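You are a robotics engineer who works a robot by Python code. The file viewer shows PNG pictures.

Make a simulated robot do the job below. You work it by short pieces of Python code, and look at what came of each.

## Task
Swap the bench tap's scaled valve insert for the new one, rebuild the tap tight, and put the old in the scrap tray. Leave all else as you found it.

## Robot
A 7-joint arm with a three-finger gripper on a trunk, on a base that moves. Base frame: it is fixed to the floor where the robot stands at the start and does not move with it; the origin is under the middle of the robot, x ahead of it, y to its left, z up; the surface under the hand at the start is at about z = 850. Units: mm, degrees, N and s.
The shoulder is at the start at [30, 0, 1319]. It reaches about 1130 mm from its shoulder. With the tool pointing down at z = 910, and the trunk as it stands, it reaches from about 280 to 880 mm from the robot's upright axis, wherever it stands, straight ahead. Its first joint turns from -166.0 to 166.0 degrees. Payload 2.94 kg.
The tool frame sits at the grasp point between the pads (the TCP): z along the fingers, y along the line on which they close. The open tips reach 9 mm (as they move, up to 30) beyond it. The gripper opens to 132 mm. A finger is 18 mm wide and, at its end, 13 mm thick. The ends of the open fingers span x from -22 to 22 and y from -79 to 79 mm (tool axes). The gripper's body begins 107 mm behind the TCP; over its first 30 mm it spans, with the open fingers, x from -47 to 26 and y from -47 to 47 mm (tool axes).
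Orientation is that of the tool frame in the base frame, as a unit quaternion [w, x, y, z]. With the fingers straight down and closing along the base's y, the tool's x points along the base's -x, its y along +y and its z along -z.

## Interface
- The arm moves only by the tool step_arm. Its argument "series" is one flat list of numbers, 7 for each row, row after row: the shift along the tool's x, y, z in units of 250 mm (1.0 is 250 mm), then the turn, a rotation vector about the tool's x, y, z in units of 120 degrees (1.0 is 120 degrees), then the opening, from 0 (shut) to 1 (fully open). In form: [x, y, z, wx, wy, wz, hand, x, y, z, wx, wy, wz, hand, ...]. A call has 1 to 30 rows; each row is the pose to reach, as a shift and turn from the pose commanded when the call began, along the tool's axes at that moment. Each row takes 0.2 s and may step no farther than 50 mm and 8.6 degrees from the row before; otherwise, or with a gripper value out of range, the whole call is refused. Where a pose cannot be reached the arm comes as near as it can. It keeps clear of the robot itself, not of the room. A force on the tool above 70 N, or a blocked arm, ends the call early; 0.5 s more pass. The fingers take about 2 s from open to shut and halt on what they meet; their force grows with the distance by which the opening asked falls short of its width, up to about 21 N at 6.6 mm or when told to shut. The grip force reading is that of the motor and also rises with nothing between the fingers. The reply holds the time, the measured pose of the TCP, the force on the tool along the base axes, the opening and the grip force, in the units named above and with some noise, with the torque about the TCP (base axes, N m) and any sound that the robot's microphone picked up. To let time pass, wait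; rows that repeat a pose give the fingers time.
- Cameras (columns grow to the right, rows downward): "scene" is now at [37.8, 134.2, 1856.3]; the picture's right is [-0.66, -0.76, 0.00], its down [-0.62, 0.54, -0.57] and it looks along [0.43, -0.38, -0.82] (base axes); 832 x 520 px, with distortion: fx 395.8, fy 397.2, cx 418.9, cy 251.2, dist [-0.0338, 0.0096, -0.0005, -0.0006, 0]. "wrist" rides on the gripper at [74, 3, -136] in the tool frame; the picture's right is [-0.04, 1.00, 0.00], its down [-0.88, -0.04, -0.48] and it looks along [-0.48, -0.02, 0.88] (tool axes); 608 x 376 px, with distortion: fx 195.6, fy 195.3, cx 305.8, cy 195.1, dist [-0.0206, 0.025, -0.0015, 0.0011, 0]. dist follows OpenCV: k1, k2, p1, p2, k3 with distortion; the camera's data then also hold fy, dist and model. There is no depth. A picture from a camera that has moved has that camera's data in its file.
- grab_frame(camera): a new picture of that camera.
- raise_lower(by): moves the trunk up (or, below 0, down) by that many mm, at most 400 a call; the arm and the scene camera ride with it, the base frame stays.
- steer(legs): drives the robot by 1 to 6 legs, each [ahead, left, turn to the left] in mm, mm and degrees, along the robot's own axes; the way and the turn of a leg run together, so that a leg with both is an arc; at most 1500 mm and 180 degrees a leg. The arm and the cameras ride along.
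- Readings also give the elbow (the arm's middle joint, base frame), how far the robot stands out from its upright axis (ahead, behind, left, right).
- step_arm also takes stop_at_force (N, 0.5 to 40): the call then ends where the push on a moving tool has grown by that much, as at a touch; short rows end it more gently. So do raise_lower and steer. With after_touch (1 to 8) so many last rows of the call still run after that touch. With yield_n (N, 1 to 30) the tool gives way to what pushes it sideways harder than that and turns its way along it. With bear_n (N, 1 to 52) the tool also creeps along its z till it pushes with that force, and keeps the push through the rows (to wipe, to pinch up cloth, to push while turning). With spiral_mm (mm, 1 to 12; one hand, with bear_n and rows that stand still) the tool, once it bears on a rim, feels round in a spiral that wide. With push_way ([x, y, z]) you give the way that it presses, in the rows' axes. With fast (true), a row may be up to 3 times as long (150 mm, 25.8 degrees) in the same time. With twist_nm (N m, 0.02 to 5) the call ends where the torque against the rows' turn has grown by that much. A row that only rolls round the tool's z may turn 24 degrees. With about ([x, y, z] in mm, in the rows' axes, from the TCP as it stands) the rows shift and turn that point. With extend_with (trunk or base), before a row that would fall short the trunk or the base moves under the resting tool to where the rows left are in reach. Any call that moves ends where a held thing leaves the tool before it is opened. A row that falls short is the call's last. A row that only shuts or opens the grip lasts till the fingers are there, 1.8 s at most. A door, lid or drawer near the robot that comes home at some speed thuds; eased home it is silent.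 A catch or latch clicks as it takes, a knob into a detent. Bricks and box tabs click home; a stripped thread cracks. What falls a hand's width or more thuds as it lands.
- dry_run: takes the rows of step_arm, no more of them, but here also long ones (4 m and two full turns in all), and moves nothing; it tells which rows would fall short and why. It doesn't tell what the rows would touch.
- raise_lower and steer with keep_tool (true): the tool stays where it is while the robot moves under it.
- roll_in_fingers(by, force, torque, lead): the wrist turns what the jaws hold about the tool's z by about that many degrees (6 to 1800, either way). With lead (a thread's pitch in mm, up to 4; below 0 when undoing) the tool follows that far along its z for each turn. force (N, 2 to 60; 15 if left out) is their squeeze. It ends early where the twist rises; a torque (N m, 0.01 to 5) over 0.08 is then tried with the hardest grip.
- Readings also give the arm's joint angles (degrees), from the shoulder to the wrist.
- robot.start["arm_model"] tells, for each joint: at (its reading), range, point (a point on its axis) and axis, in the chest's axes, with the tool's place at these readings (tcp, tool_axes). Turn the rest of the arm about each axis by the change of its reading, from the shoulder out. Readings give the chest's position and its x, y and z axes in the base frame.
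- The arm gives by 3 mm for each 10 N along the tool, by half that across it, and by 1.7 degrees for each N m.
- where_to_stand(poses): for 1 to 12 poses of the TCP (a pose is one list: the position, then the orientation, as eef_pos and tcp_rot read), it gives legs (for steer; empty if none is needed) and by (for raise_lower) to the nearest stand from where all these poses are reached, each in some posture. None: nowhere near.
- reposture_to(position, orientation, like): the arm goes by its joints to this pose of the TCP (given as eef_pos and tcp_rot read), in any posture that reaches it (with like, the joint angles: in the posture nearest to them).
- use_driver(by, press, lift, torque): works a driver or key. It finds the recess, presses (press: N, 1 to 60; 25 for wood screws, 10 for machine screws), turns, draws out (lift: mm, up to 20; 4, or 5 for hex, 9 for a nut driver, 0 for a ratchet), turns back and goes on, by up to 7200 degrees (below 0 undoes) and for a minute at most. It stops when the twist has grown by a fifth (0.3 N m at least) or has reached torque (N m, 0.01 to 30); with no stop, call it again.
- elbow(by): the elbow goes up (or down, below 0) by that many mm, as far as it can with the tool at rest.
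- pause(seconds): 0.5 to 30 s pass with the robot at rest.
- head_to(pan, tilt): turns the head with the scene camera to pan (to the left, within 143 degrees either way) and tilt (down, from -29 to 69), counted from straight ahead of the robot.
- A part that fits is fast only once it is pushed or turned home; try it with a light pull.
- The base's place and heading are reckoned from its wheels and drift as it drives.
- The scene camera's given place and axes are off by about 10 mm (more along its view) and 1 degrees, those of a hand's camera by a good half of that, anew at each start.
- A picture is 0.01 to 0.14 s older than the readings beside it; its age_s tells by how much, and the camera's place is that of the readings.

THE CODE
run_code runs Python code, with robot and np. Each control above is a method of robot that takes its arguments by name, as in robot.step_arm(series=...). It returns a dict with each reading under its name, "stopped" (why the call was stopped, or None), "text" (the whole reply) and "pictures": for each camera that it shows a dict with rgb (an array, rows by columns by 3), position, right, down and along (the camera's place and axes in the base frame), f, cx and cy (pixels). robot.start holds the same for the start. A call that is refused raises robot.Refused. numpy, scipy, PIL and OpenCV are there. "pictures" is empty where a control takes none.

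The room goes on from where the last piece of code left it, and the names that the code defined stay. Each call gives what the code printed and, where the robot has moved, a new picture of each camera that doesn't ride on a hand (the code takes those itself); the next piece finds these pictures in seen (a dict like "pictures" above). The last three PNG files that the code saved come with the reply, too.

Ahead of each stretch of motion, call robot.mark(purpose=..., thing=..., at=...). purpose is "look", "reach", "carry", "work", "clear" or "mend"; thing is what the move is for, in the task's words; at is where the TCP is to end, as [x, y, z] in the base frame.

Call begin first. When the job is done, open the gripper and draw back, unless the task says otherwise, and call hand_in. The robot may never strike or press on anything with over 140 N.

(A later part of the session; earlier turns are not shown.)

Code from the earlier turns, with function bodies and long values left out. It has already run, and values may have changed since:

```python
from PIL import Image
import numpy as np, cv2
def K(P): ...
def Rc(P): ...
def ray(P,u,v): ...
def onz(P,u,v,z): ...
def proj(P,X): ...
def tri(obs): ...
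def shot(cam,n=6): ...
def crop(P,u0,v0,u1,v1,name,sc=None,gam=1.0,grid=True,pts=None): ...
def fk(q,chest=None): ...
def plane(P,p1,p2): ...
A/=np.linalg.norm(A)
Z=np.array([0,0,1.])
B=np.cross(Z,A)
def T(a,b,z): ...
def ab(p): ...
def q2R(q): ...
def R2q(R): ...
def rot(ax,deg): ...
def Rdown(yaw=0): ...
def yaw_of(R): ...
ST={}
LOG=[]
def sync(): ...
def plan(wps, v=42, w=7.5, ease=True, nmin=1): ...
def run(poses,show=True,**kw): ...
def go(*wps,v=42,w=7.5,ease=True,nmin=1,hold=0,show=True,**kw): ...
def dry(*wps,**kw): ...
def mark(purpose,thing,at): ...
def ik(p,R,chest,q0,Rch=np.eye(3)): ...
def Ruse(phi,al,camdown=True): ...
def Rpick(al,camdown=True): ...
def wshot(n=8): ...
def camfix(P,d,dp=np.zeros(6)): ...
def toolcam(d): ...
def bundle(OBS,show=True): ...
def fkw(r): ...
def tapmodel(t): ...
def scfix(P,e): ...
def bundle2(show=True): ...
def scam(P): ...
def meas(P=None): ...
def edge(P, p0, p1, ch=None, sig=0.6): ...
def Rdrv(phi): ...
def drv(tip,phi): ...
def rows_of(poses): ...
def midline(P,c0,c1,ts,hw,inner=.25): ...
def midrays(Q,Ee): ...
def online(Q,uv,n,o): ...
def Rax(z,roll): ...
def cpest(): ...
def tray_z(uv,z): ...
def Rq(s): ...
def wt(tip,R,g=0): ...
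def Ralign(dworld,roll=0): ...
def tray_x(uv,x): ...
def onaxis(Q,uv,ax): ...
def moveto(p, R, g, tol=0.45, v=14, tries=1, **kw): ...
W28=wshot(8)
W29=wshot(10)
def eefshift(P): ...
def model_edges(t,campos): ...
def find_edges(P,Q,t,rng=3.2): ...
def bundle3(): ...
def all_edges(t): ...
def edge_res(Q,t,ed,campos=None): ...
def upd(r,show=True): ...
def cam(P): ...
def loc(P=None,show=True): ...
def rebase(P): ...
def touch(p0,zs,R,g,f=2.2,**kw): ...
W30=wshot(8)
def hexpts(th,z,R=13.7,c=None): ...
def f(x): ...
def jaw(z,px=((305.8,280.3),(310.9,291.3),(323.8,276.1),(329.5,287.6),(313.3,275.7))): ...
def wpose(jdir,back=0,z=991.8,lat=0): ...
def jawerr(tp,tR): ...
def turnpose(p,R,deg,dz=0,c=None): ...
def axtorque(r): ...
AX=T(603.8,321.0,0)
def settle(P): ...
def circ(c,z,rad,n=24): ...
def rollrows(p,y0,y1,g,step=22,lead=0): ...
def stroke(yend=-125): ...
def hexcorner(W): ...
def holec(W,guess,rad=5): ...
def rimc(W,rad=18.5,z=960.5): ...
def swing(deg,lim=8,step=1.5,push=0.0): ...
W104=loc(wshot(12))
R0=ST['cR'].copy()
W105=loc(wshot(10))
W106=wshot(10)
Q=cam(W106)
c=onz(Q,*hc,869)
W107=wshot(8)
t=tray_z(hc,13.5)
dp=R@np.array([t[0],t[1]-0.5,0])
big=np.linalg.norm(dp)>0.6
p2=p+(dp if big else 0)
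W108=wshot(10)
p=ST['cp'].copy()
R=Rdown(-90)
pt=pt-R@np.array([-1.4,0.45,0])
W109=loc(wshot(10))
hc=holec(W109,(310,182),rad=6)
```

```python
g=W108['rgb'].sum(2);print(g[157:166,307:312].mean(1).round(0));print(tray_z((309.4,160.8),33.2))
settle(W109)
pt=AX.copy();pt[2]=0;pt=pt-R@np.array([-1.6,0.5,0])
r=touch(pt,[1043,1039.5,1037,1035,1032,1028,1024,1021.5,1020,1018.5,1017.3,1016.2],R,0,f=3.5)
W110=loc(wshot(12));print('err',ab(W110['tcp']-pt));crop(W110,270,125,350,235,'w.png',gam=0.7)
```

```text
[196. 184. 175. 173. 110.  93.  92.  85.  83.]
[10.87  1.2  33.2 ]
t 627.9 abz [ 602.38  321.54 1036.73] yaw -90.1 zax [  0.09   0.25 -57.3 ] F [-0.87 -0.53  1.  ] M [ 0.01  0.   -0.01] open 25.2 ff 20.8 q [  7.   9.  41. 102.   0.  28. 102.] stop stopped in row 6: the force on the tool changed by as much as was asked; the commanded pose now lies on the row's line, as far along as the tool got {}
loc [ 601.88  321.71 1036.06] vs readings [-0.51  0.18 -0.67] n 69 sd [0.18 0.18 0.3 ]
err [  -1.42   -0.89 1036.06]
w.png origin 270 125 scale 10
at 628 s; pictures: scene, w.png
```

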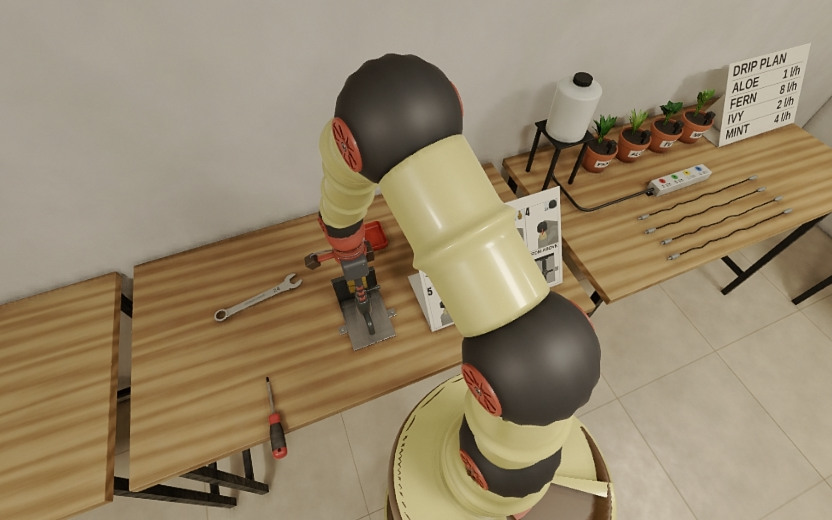

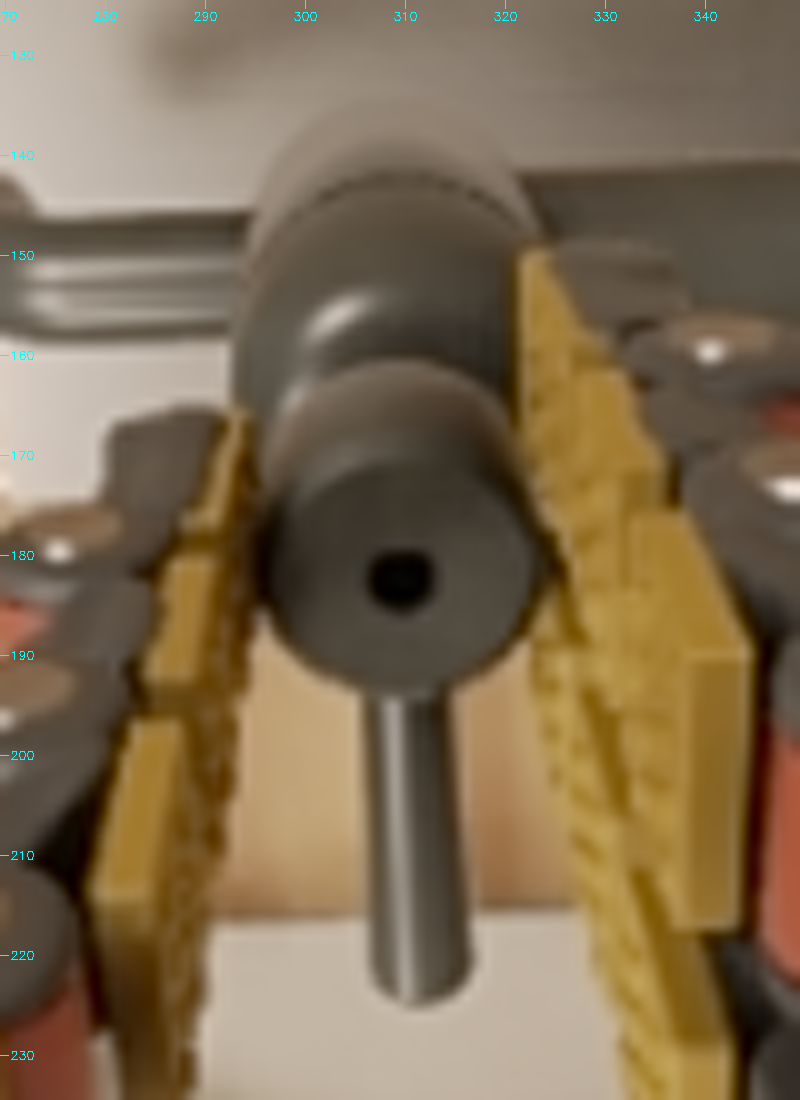

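```python
settle(W110)
r=run([(pt+Z*1036.8,R,0)])
W111=loc(wshot(12));e=W111['tcp']-pt;print('err',ab(e))
if np.linalg.norm(e[:2])<0.8:
    settle(W111)
    r=touch(pt,[1035.5,1034,1031,1027,1023.5,1021.5,1020,1018.5,1017.3,1016.2],R,0,f=3.5)
    W112=loc(wshot(12));print('err',ab(W112['tcp']-pt));crop(W112,270,125,350,235,'w.png',gam=0.7)
```

```text
t 628.6 abz [ 605.42  323.45 1036.62] yaw -89.6 zax [ -0.08  -0.27 -57.3 ] F [ 0.29 -0.22 -0.1 ] M [ 0.02 -0.03 -0.04] open 25.2 ff 20.5 q [  6.  10.  40. 102.  -0.  28. 103.] stop None {}
loc [ 604.45  323.69 1036.91] vs readings [-0.97  0.24  0.28] n 69 sd [0.18 0.18 0.29]
err [   1.15    1.09 1036.91]
at 629 s; pictures: scene
```

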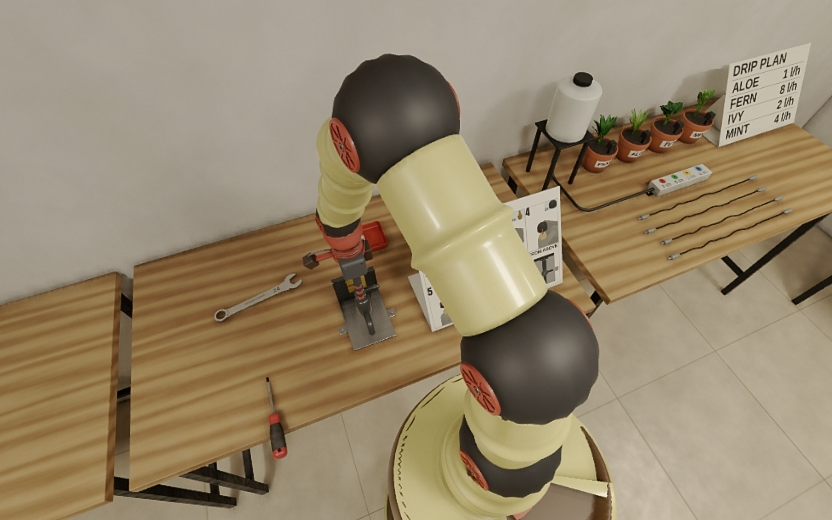

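```python
p=ST['cp']+T(-.6,-.55,-0.6)
r=run([(p,R,0)]*5,bear_n=5,spiral_mm=2)
print(r['text'][-330:])
W112=loc(wshot(12));print('err',ab(W112['tcp']-pt));crop(W112,270,125,350,235,'w.png',gam=0.7)
```

```text
t 635.2 abz [ 603.82  321.83 1019.08] yaw -89.5 zax [  0.15   0.17 -57.3 ] F [-0.38  4.33 -1.  ] M [ 0.12 -0.02  0.01] open 25.2 ff 20.4 q [  7.  11.  41. 102.   0.  26. 102.] stop stopped in row 5: it sank and bears again, or is held from two sides; the commanded pose is now the measured one {'mean force': [-0.67, -0.42, 3.03], 'the tool went since the first touch': [-0.9, -1.4, 0.0]}
: [178.7, 152.7, -0.0]
stands out: [553.0, 300.0, 272.0, 272.0]
chest position: [186.5, 156.4, 1317.2]
chest axes: [[1.0, -0.0045, -0.0045], [0.0045, 1.0, -0.0009], [0.0045, 0.0009, 1.0]]
head pan, tilt: [-41.0, 54.8]
stopped in row 5: it sank and bears again, or is held from two sides; the commanded pose is now the measured one
loc [ 603.31  321.48 1019.58] vs readings [-0.51 -0.35  0.5 ] n 66 sd [0.18 0.17 0.27]
err [   0.01   -1.12 1019.58]
w.png origin 270 125 scale 10
at 635 s; pictures: scene, w.png
```

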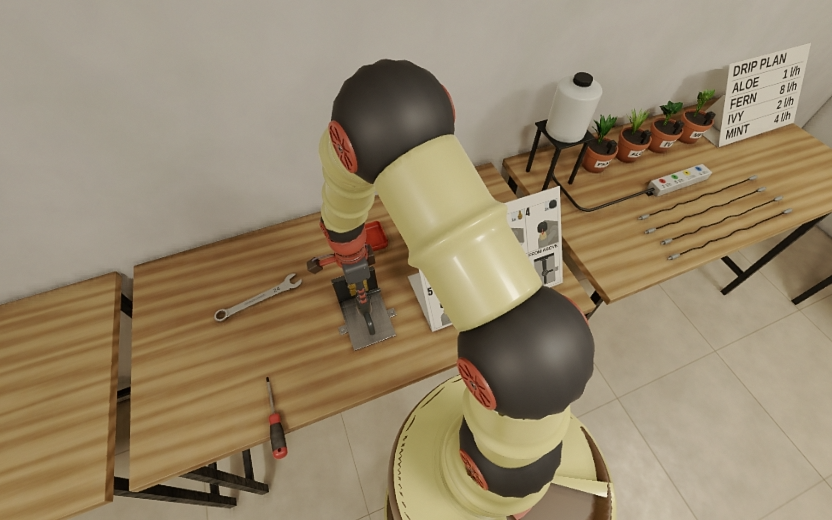

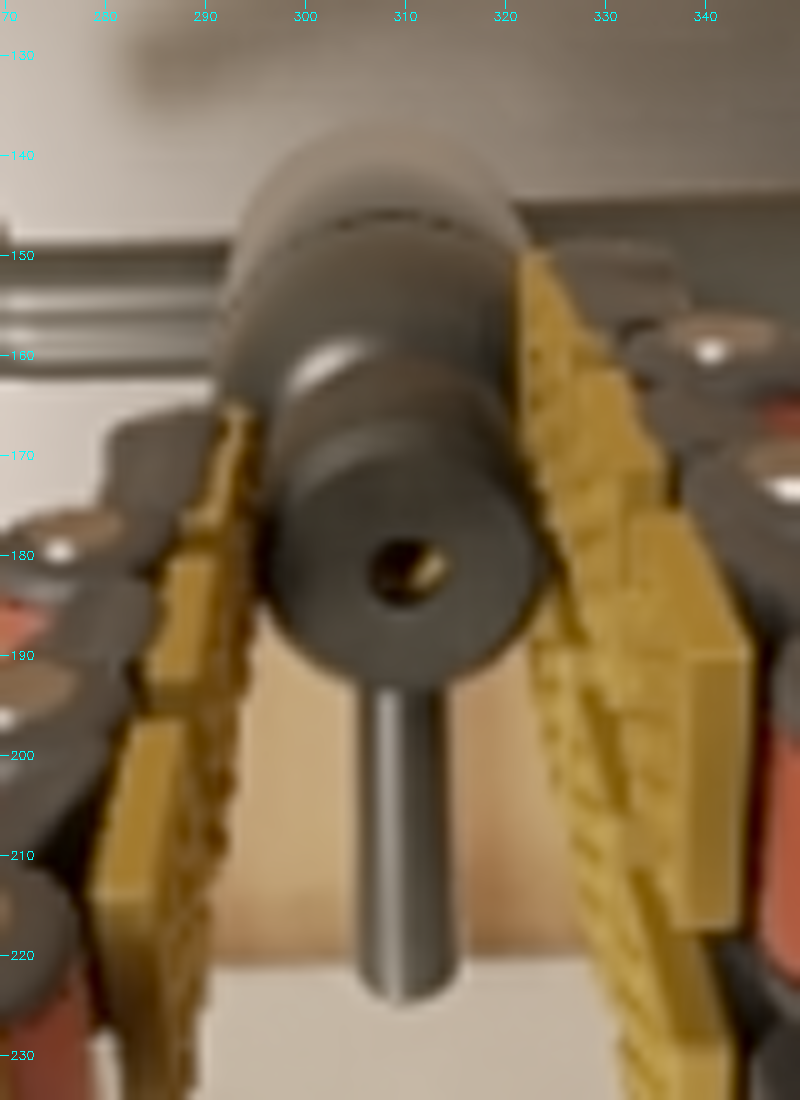

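```python
for i in range(14,28):
    W=globals()['W%d'%i];print(i,ab(W.get('tcp',W['tp'])).round(1),'yaw %.1f'%yaw_of(W['tR']),W['open'],'tcp' in W)
for i in range(20,33):
    l=LOG[i];print(i,l['time_s'],ab(np.array(l['eef_pos'])).round(1),l['opening'],l['force'],(l['stopped'] or '')[:30])
ims=[]
for i in range(19,27):
    W=globals()['W%d'%i];crop(W,287,145,331,195,'t.png',sc=8,gam=0.7);ims.append(np.array(Image.open('t.png')))
Image.fromarray(np.vstack([np.hstack(ims[:4]),np.hstack(ims[4:])])).save('t.png')
```

```text
14 [ 601.8  321.3 1194. ] yaw 144.1 31.6 False
15 [372.7 610.2 870.2] yaw -179.6 31.6 False
16 [373.7 610.6 869.1] yaw -179.7 46.7 False
17 [ 601.3  320.5 1060. ] yaw -0.4 24.2 False
18 [ 603.4  320.9 1035.1] yaw 0.2 17.4 False
19 [ 605.3  323.3 1044.7] yaw 159.6 7.1 False
20 [ 605.9  323.7 1064.3] yaw 159.7 7.1 False
21 [ 605.6  323.8 1064.4] yaw 159.7 7.1 False
22 [958.1  35.5 966.2] yaw -9.8 7.1 False
23 [970.3  26.6 915.7] yaw -9.9 7.1 False
24 [969.3  25.7 891.5] yaw -10.3 7.1 False
25 [967.5  26.8 892.5] yaw -10.4 17.5 False
26 [967.7  26.8 923.2] yaw -10.4 23.7 False
27 [ 600.5  323.1 1054.3] yaw -89.8 42.1 False
20 174.2 [374.5 609.8 869.1] 46.7 [-0.4, 0.2, 0.1] 
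21 180.5 [ 602.3  319.5 1059.8] 24.2 [-0.6, 0.5, 0.0] 
22 181.8 [ 604.8  320.5 1041.5] 17.4 [0.1, -1.0, -1.0] 
23 184.2 [ 603.6  321.2 1034.5] 17.4 [-0.2, -1.1, 1.3] stopped in row 9: the force on
24 184.5 [ 603.9  321.2 1035. ] 17.4 [-0.3, -0.7, -0.9] 
25 240.7 [ 606.7  323.1 1044.7] 7.1 [-1.3, 0.4, 0.8] it has come off its thread and
26 242.1 [ 605.8  322.5 1064.2] 7.1 [-0.6, -0.4, 1.0] 
27 243.6 [ 605.5  322.5 1064.4] 7.1 [0.4, -0.5, -0.5] 
28 249.7 [958.8  35.  966.6] 7.1 [0.2, 0.3, 0.9] 
29 251.1 [969.6  25.3 915.2] 7.1 [-1.0, 1.0, -0.3] 
30 254.5 [971.1  26.2 892.9] 7.1 [-0.6, 0.7, 0.8] stopped in row 15: the force o
31 256.1 [968.5  26.4 892.5] 17.5 [-0.5, 0.0, 0.2] 
32 257.3 [967.5  26.1 922.8] 23.7 [-0.2, -0.5, -0.5] 
t.png origin 287 145 scale 8
t.png origin 287 145 scale 8
t.png origin 287 145 scale 8
t.png origin 287 145 scale 8
t.png origin 287 145 scale 8
t.png origin 287 145 scale 8
t.png origin 287 145 scale 8
t.png origin 287 145 scale 8
at 635 s; pictures: t.png
```

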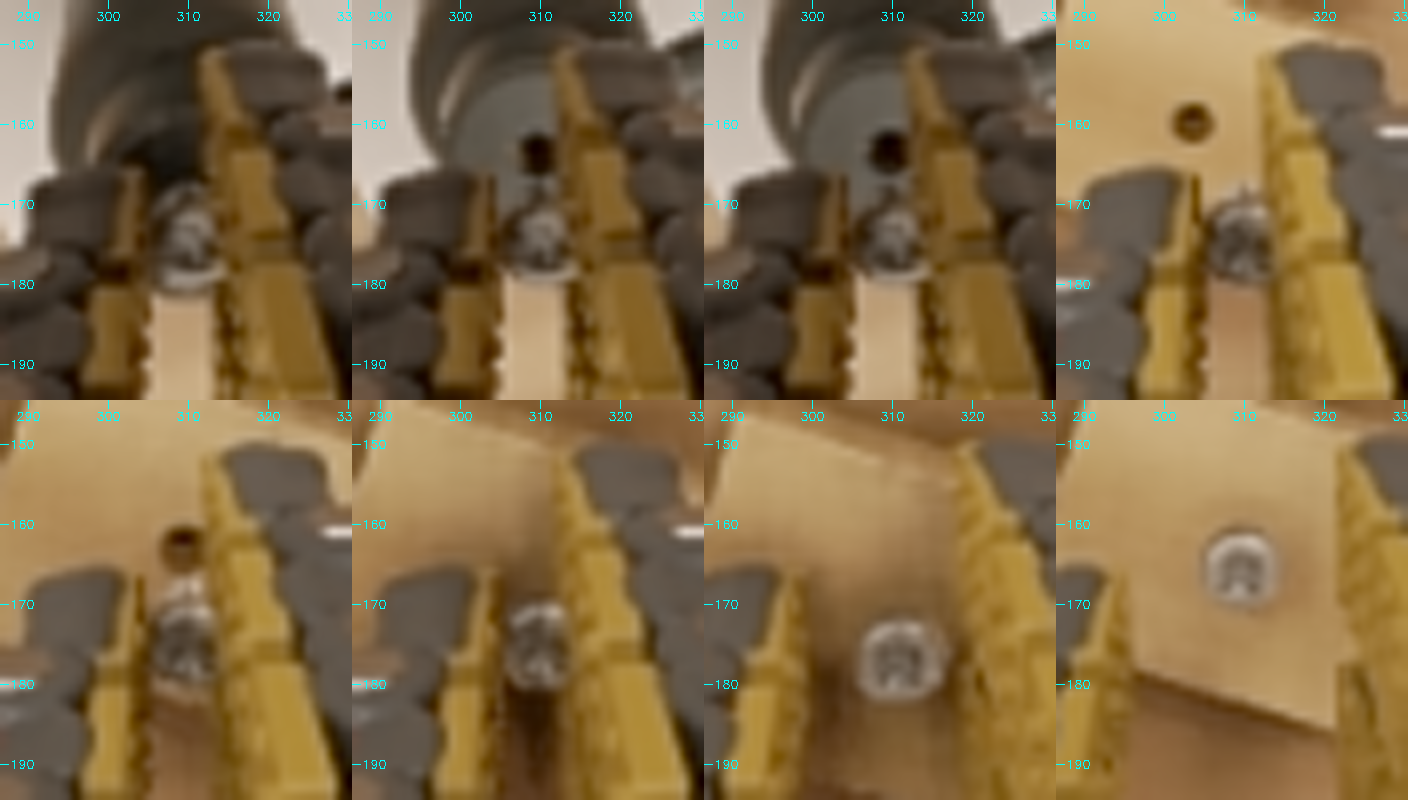

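```python
settle(W112);p=ST['cp']+B*0.7;R0=ST['cR'].copy()
mark('clear','lever',p+Z*30)
r=run([(p,R0,0),(p,R0,37)])
W113=loc(wshot(12));settle(W113);p=ST['cp'].copy();Q=cam(W113)
crop(W113,270,125,350,235,'w2.png',gam=0.7);hc=holec(W113,(310,181),rad=6);print('hole',ab(onz(Q,*hc,1005.8)),ab(onaxis(Q,hc,AX)))
R=Rdown(-10)
mark('reach','lever screw',T(969.3,26.5,892))
r=go((p+Z*26,R0,37),(T(690,312,1062),Rdown(-62),30),(T(830,200,1025),Rdown(-25),24),(T(955,45,955),R,20),(T(969,26.8,916),R,19))
W114=wshot(12);crop(W114,280,135,340,195,'w.png',gam=0.7)
```

```text
t 636.5 abz [ 603.43  321.52 1018.81] yaw -89.4 zax [  0.07  -0.02 -57.3 ] F [0.17 0.7  0.6 ] M [ 0.01 -0.01  0.  ] open 37.1 ff 0.0 q [  7.  11.  41. 101.   0.  26. 102.] stop None {}
loc [ 603.85  321.58 1018.99] vs readings [0.43 0.06 0.18] n 65 sd [0.17 0.17 0.28]
w2.png origin 270 125 scale 10
hole [ 603.39  321.03 1005.8 ] [ 603.4   320.99 1005.71]
t 641.1 abz [969.2   26.59 915.5 ] yaw -10.1 zax [ -0.31   0.06 -57.3 ] F [-0.83  0.23  0.3 ] M [-0.03 -0.01  0.  ] open 18.9 ff 0.1 q [33. 81.  7. 27.  0. 65. -3.] stop None {}
w.png origin 280 135 scale 18
at 641 s; pictures: scene, w2.png, w.png
```

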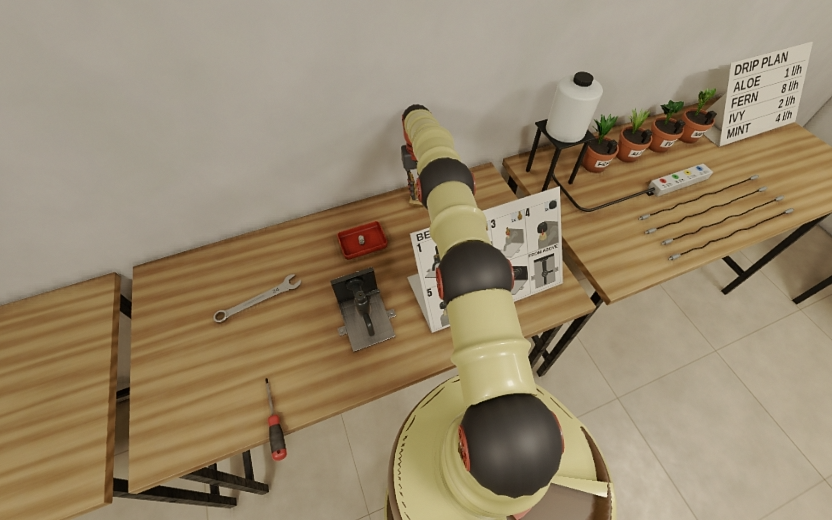

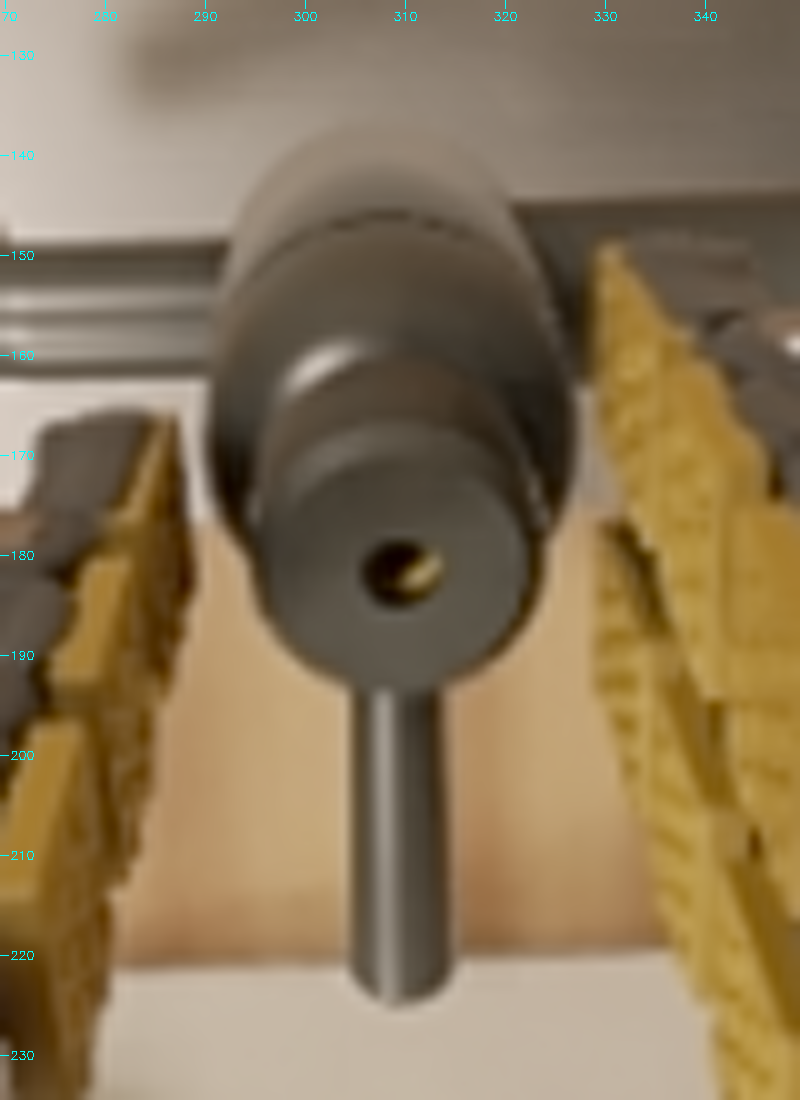

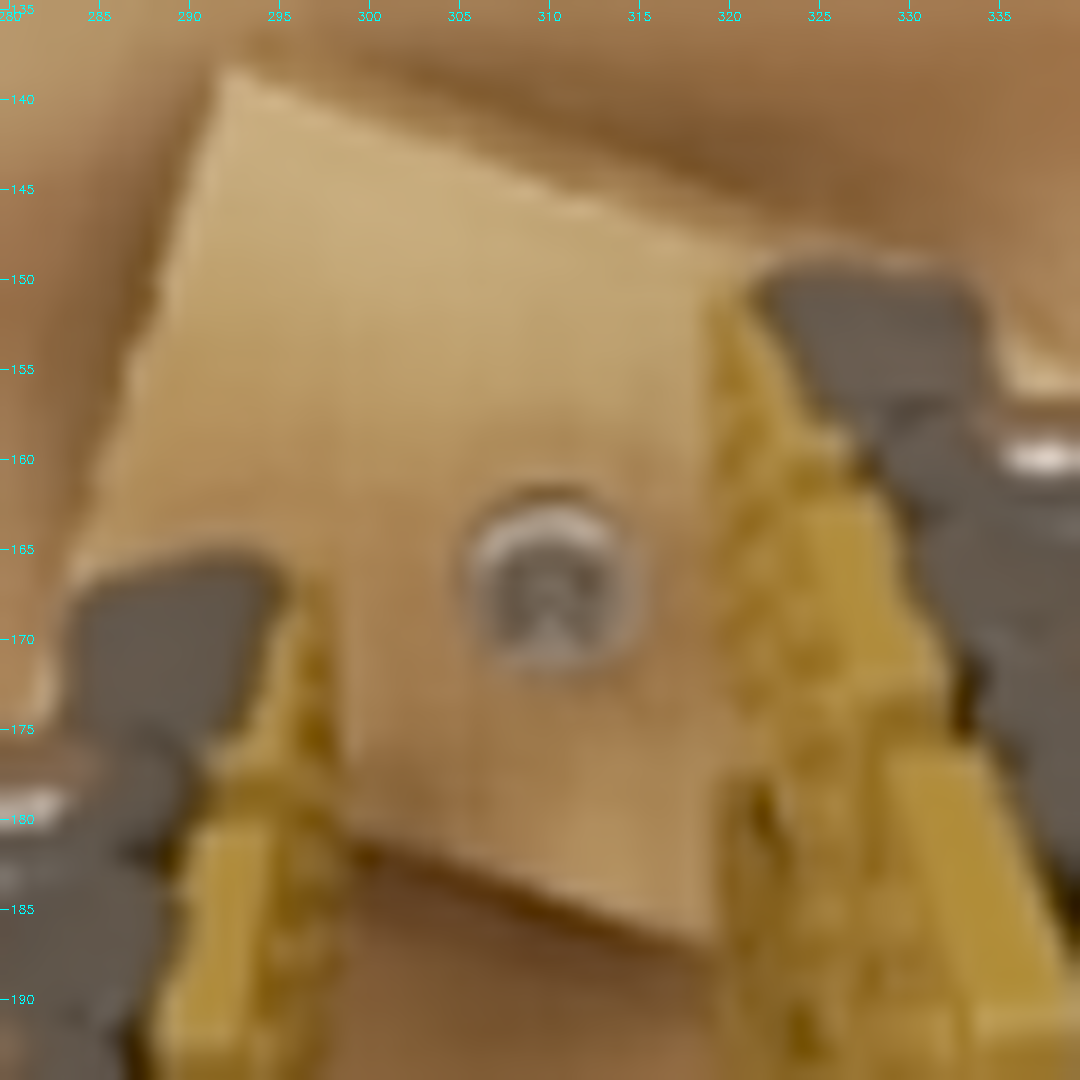

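```python
t=tray_z((310.1,167.0),52);print(t,'in hand before',tray_z((310,175.3),28))
R=Rdown(-10);ST['cp']=ST['p'].copy();ST['cR']=R.copy()
p=ST['cp']+R@np.array([t[0]-0.0,t[1]-1.3,0]);p[2]=0
mark('reach','lever screw',p+Z*892)
r=go((p+Z*897,R,17),v=9)
W115=wshot(12);crop(W115,290,155,330,195,'w.png',gam=0.7)
```

```text
[-2.31  1.89 52.  ] in hand before [-1.36  1.11 28.  ]
t 643.2 abz [969.94  27.11 897.36] yaw -10.1 zax [ -0.15   0.   -57.3 ] F [-0.32  0.31  0.4 ] M [-0.03 -0.01 -0.01] open 16.8 ff 0.0 q [32. 84.  6. 25.  0. 66. -3.] stop None {}
w.png origin 290 155 scale 27
at 643 s; pictures: scene, w.png
```

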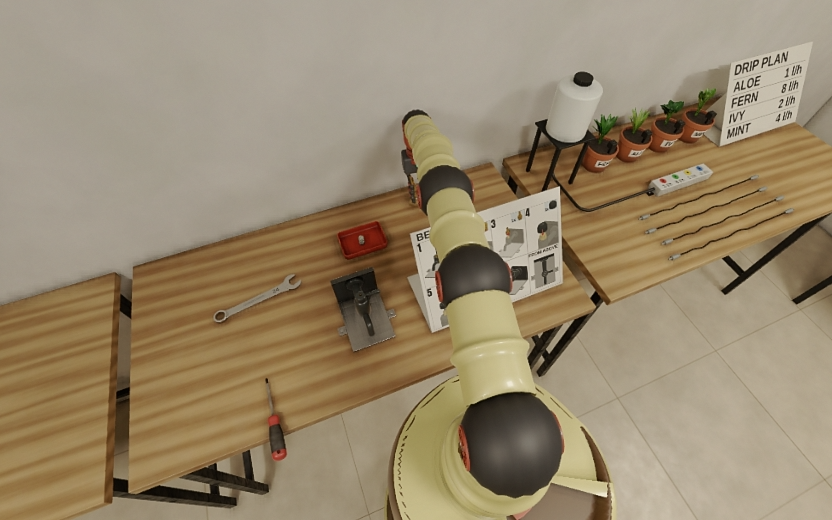

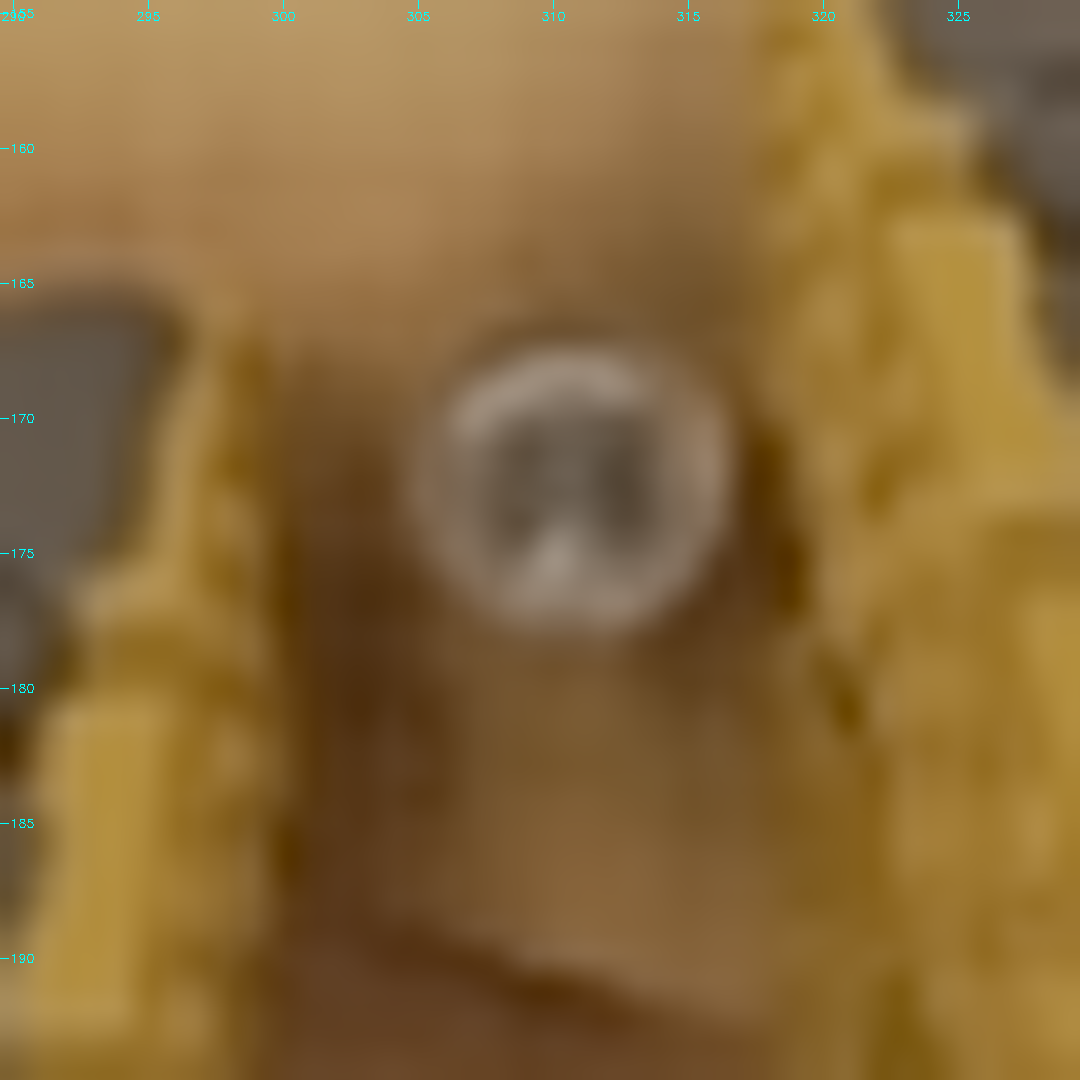

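```python
p=ST['cp']+R[:,1]*0.5;z0=p[2];p[2]=0
r=touch(p,[z0-2,z0-3.5,z0-4.7,z0-5.7,z0-6.7,z0-7.7,z0-8.7],R,17,f=2.2)
W116=wshot(12);crop(W116,290,155,330,195,'w.png',gam=0.7)
```

```text
t 645.1 abz [970.22  27.94 892.24] yaw -10.1 zax [ -0.23   0.09 -57.3 ] F [-0.46 -0.8   0.8 ] M [ 0.   -0.03 -0.01] open 16.8 ff 0.1 q [32. 85.  5. 24.  0. 66. -3.] stop stopped in row 7: the force on the tool changed by as much as was asked; the commanded pose now lies on the row's line, as far along as the tool got {}
w.png origin 290 155 scale 27
at 645 s; pictures: scene, w.png
```

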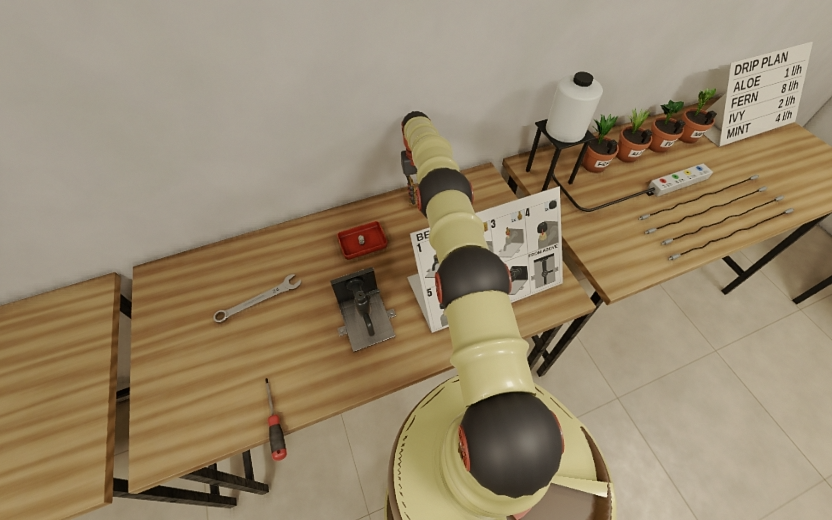

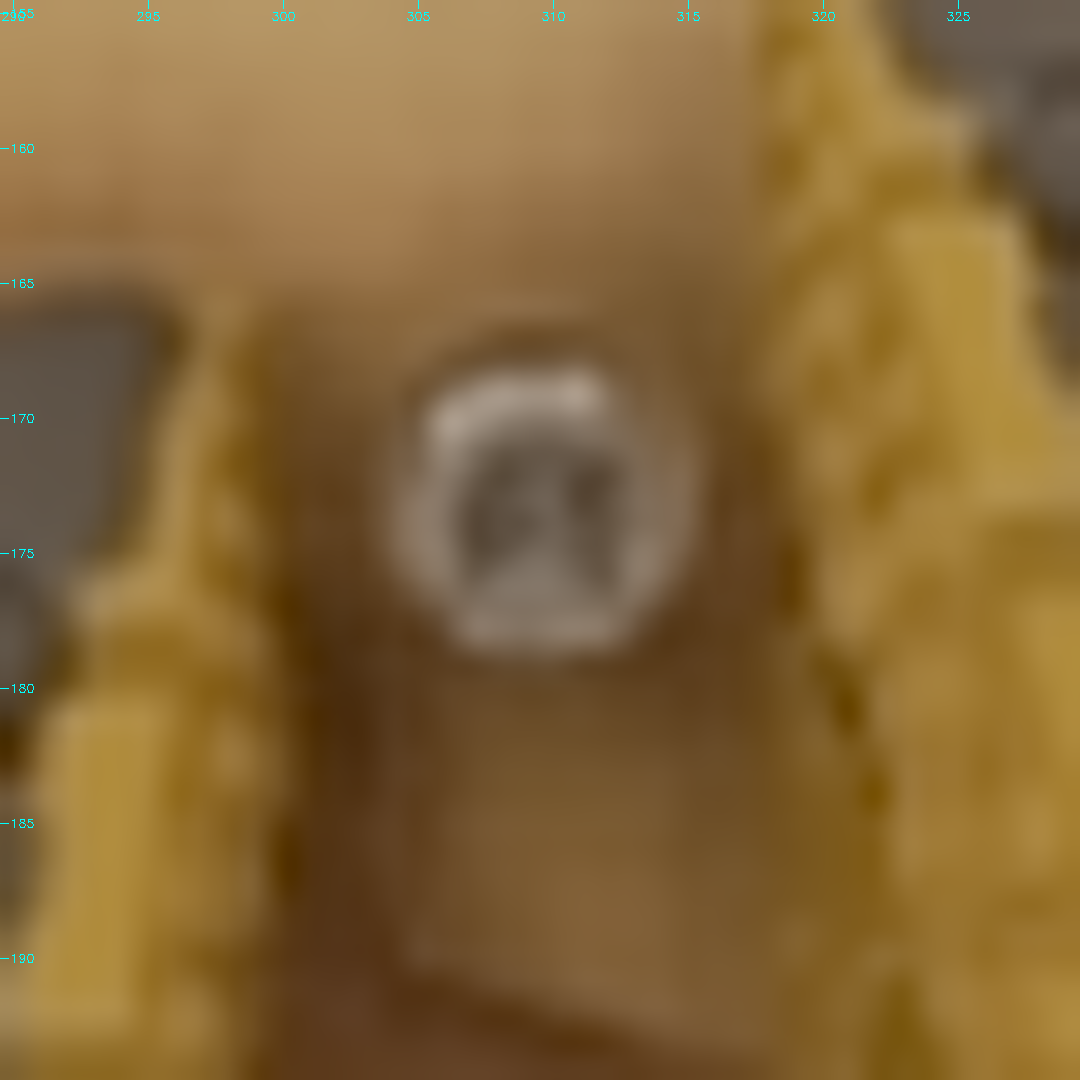

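```python
p=ST['cp']+ST['cR']@np.array([1.1,-0.3,-0.25]);R0=ST['cR'].copy()
r=run([(p,R0,15.5),(p,R0,0)])
W117=wshot(12);crop(W117,290,155,330,195,'w.png',gam=0.7)
```

```text
t 646.0 abz [970.19  26.32 892.17] yaw -10.1 zax [ -0.24   0.15 -57.3 ] F [ 0.42 -0.28  0.8 ] M [-0.01 -0.   -0.02] open 7.6 ff 21.8 q [32. 85.  5. 24.  0. 66. -3.] stop None {}
w.png origin 290 155 scale 27
at 646 s; pictures: scene, w.png
```

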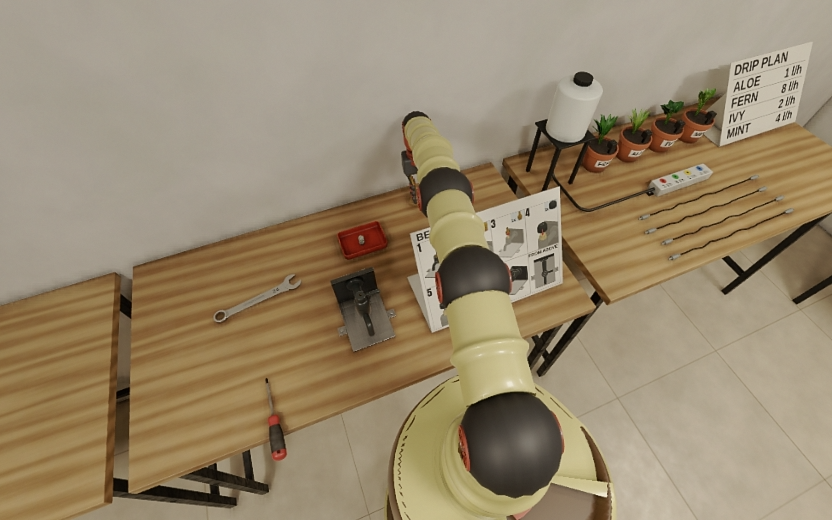

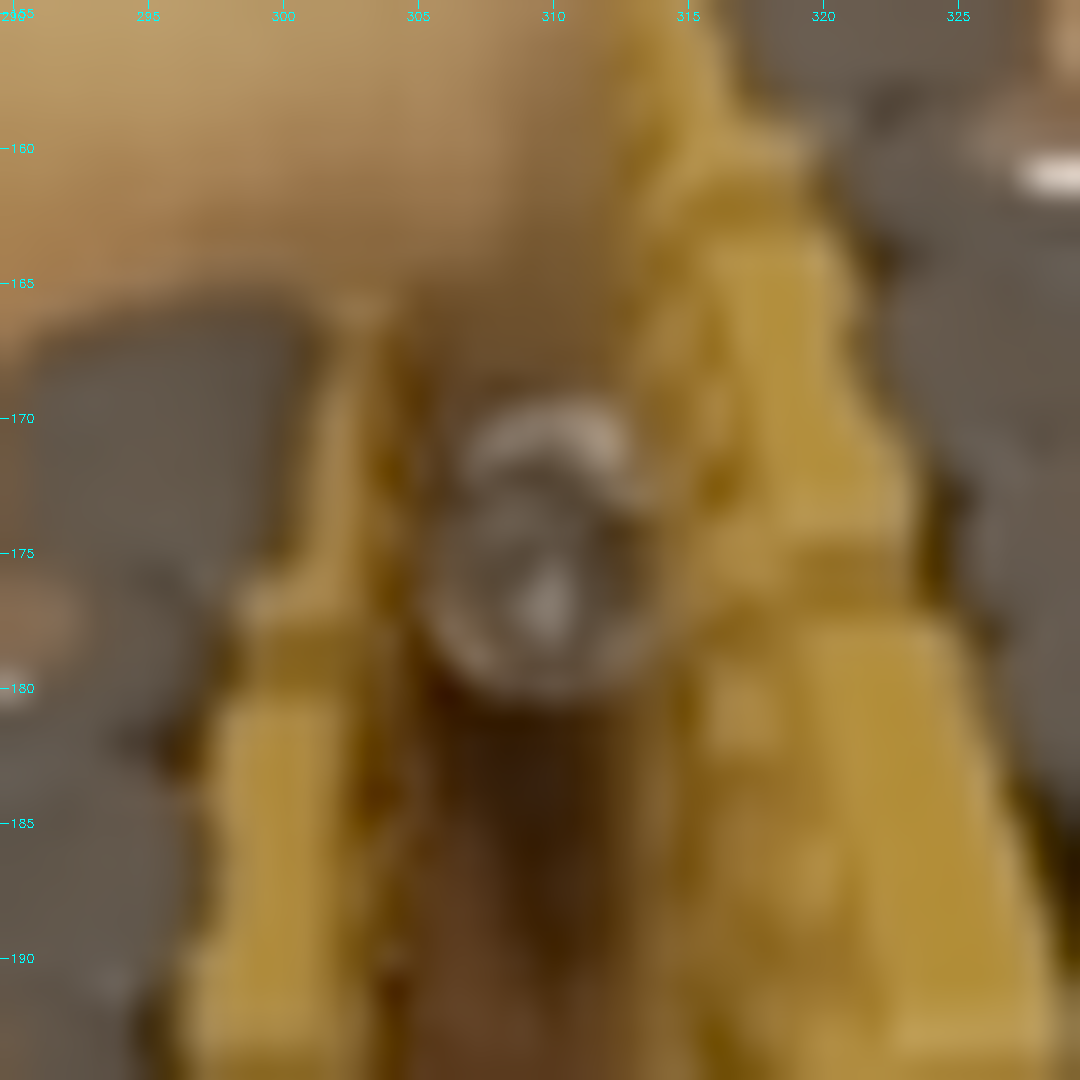

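```python
p=ST['cp'].copy();R0=ST['cR'].copy()
mark('carry','lever screw',AX+Z*1044)
r=run([(p+Z*h,R0,0) for h in (2,6,12,20,28)])
W118=wshot(12);crop(W118,280,135,340,195,'w.png',gam=0.7)
```

```text
t 647.4 abz [969.11  28.31 919.71] yaw -10.2 zax [ -0.28   0.14 -57.3 ] F [ 0.21  0.61 -0.6 ] M [-0.02  0.03  0.01] open 7.0 ff 21.2 q [32. 80.  7. 28.  0. 65. -3.] stop None {}
w.png origin 280 135 scale 18
at 647 s; pictures: scene, w.png
```

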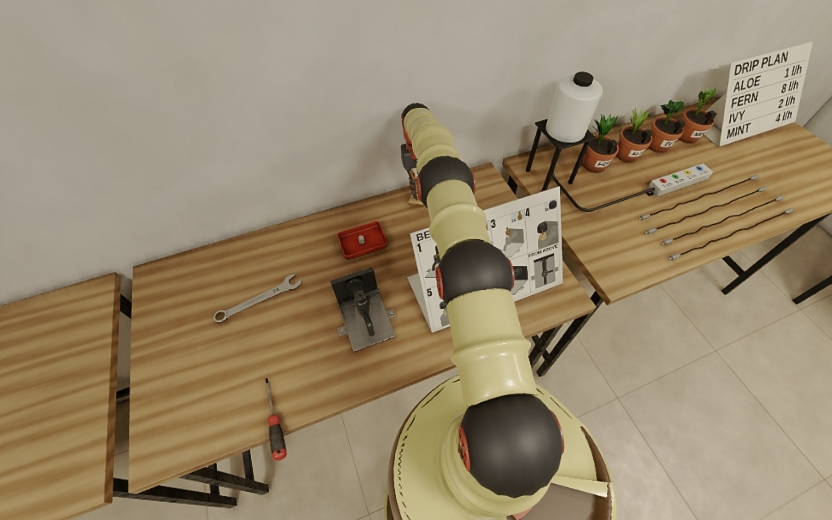

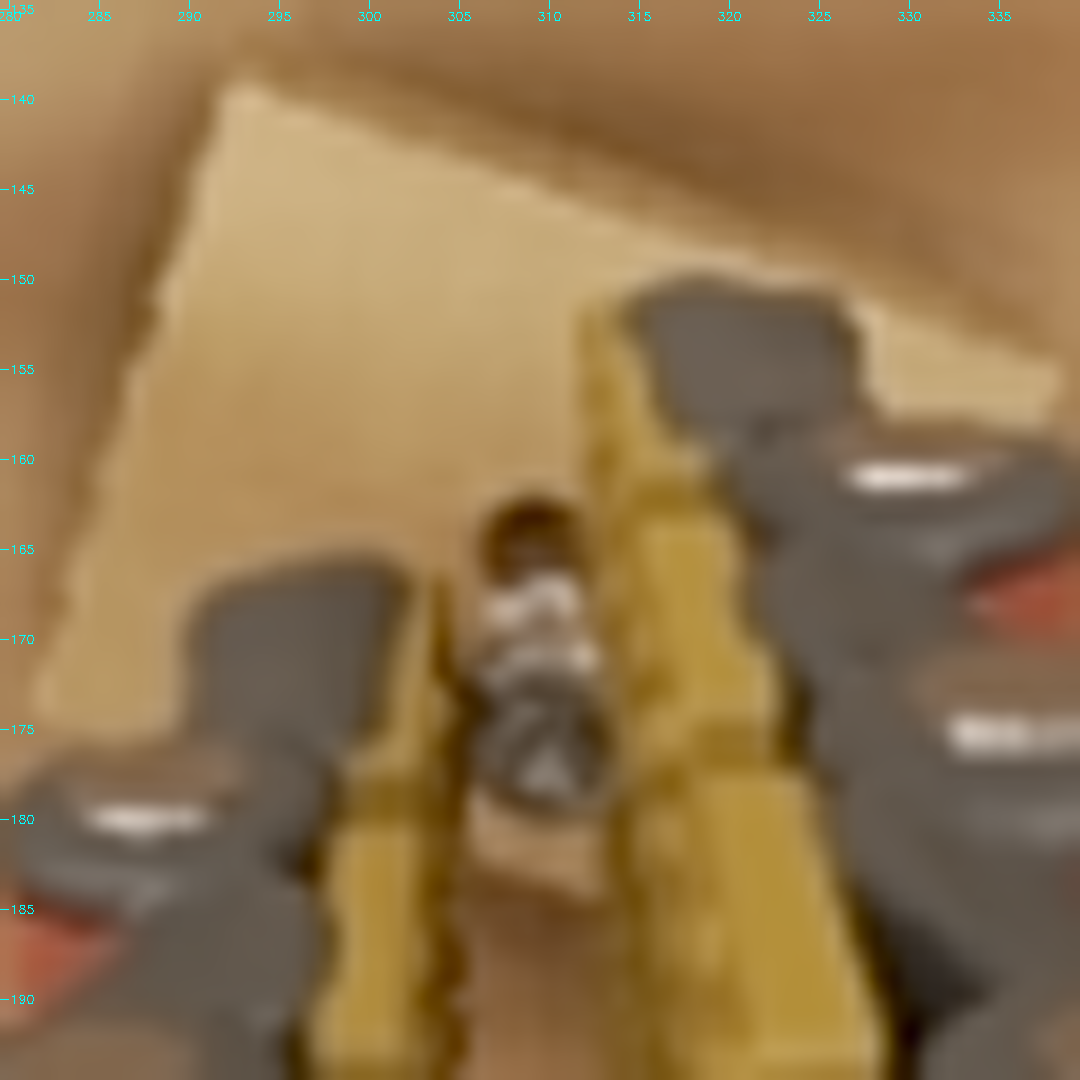

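```python
print(tray_z((309.3,166.4),40),tray_z((310,175),26))
R1=Rdown(110);pt=AX.copy();pt[2]=0;pt=pt-R1@np.array([0,1.2,0])
r=go((T(955,48,960),Rdown(-10),0),(T(830,200,1035),Rdown(2),0),(T(700,305,1078),Rdown(45),0),(T(618,321,1080),Rdown(95),0),(pt+Z*1068,R1,0),(pt+Z*1055,R1,0))
W119=loc(wshot(12));print('err',ab(W119['tcp']-pt));Q=cam(W119)
crop(W119,285,145,335,195,'w.png',gam=0.6,pts=proj(Q,circ(AX,1005.8,3,12)))
```

```text
[ 2.89  0.96 40.  ] [-0.21  1.1  26.  ]
t 653.0 abz [ 605.78  323.19 1051.7 ] yaw 109.9 zax [  0.32   0.02 -57.3 ] F [-0.11  0.91  0.  ] M [ 0.01 -0.02 -0.01] open 7.0 ff 21.0 q [  7.   7.  40. 102.   0.  30. -97.] stop None {}
loc [ 605.34  322.25 1052.58] vs readings [-0.43 -0.94  0.88] n 65 sd [0.21 0.18 0.4 ]
err [   0.42    0.84 1052.58]
w.png origin 285 145 scale 22
at 653 s; pictures: scene, w.png
```

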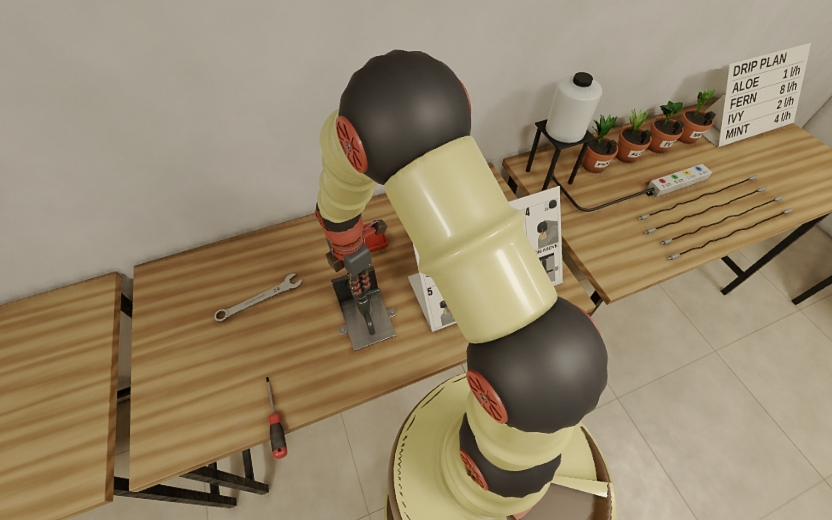

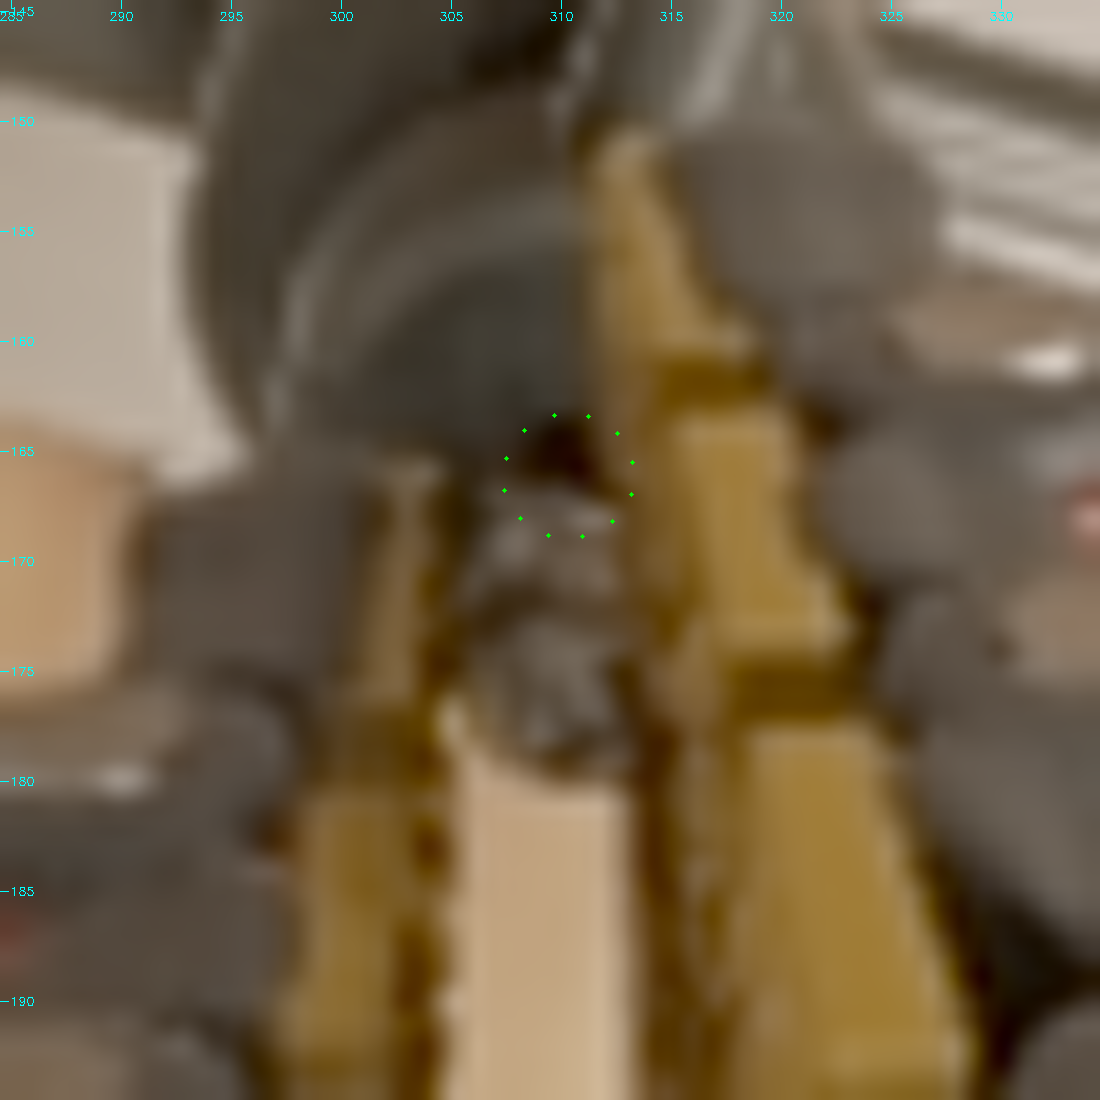

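```python
h=tray_z((310.1,166.1),46.8);print('hole in tool',h)
settle(W119)
ps=ST['cp']+R1@np.array([h[0]-0.2,h[1]-1.0,0]);ps[2]=0;print(ab(ps-pt))
r=run([(ps+Z*1050,R1,0),(ps+Z*1048,R1,0)])
W120=loc(wshot(14));print('err',ab(W120['tcp']-ps));Q=cam(W120)
crop(W120,295,155,325,185,'w.png',gam=0.55,pts=proj(Q,circ(AX,1005.8,3,12)))
```

```text
hole in tool [ 0.62  1.85 46.8 ]
[-0.24  0.15  0.  ]
t 654.0 abz [ 604.93  321.11 1048.09] yaw 109.9 zax [ -0.24   0.15 -57.3 ] F [ 0.13 -0.38 -0.6 ] M [-0.02  0.02  0.01] open 7.0 ff 21.3 q [  7.   8.  40. 102.   0.  30. -98.] stop None {}
loc [ 605.16  320.76 1048.46] vs readings [ 0.23 -0.35  0.37] n 65 sd [0.2  0.18 0.35]
err [   0.47   -0.8  1048.46]
w.png origin 295 155 scale 36
at 654 s; pictures: scene, w.png
```

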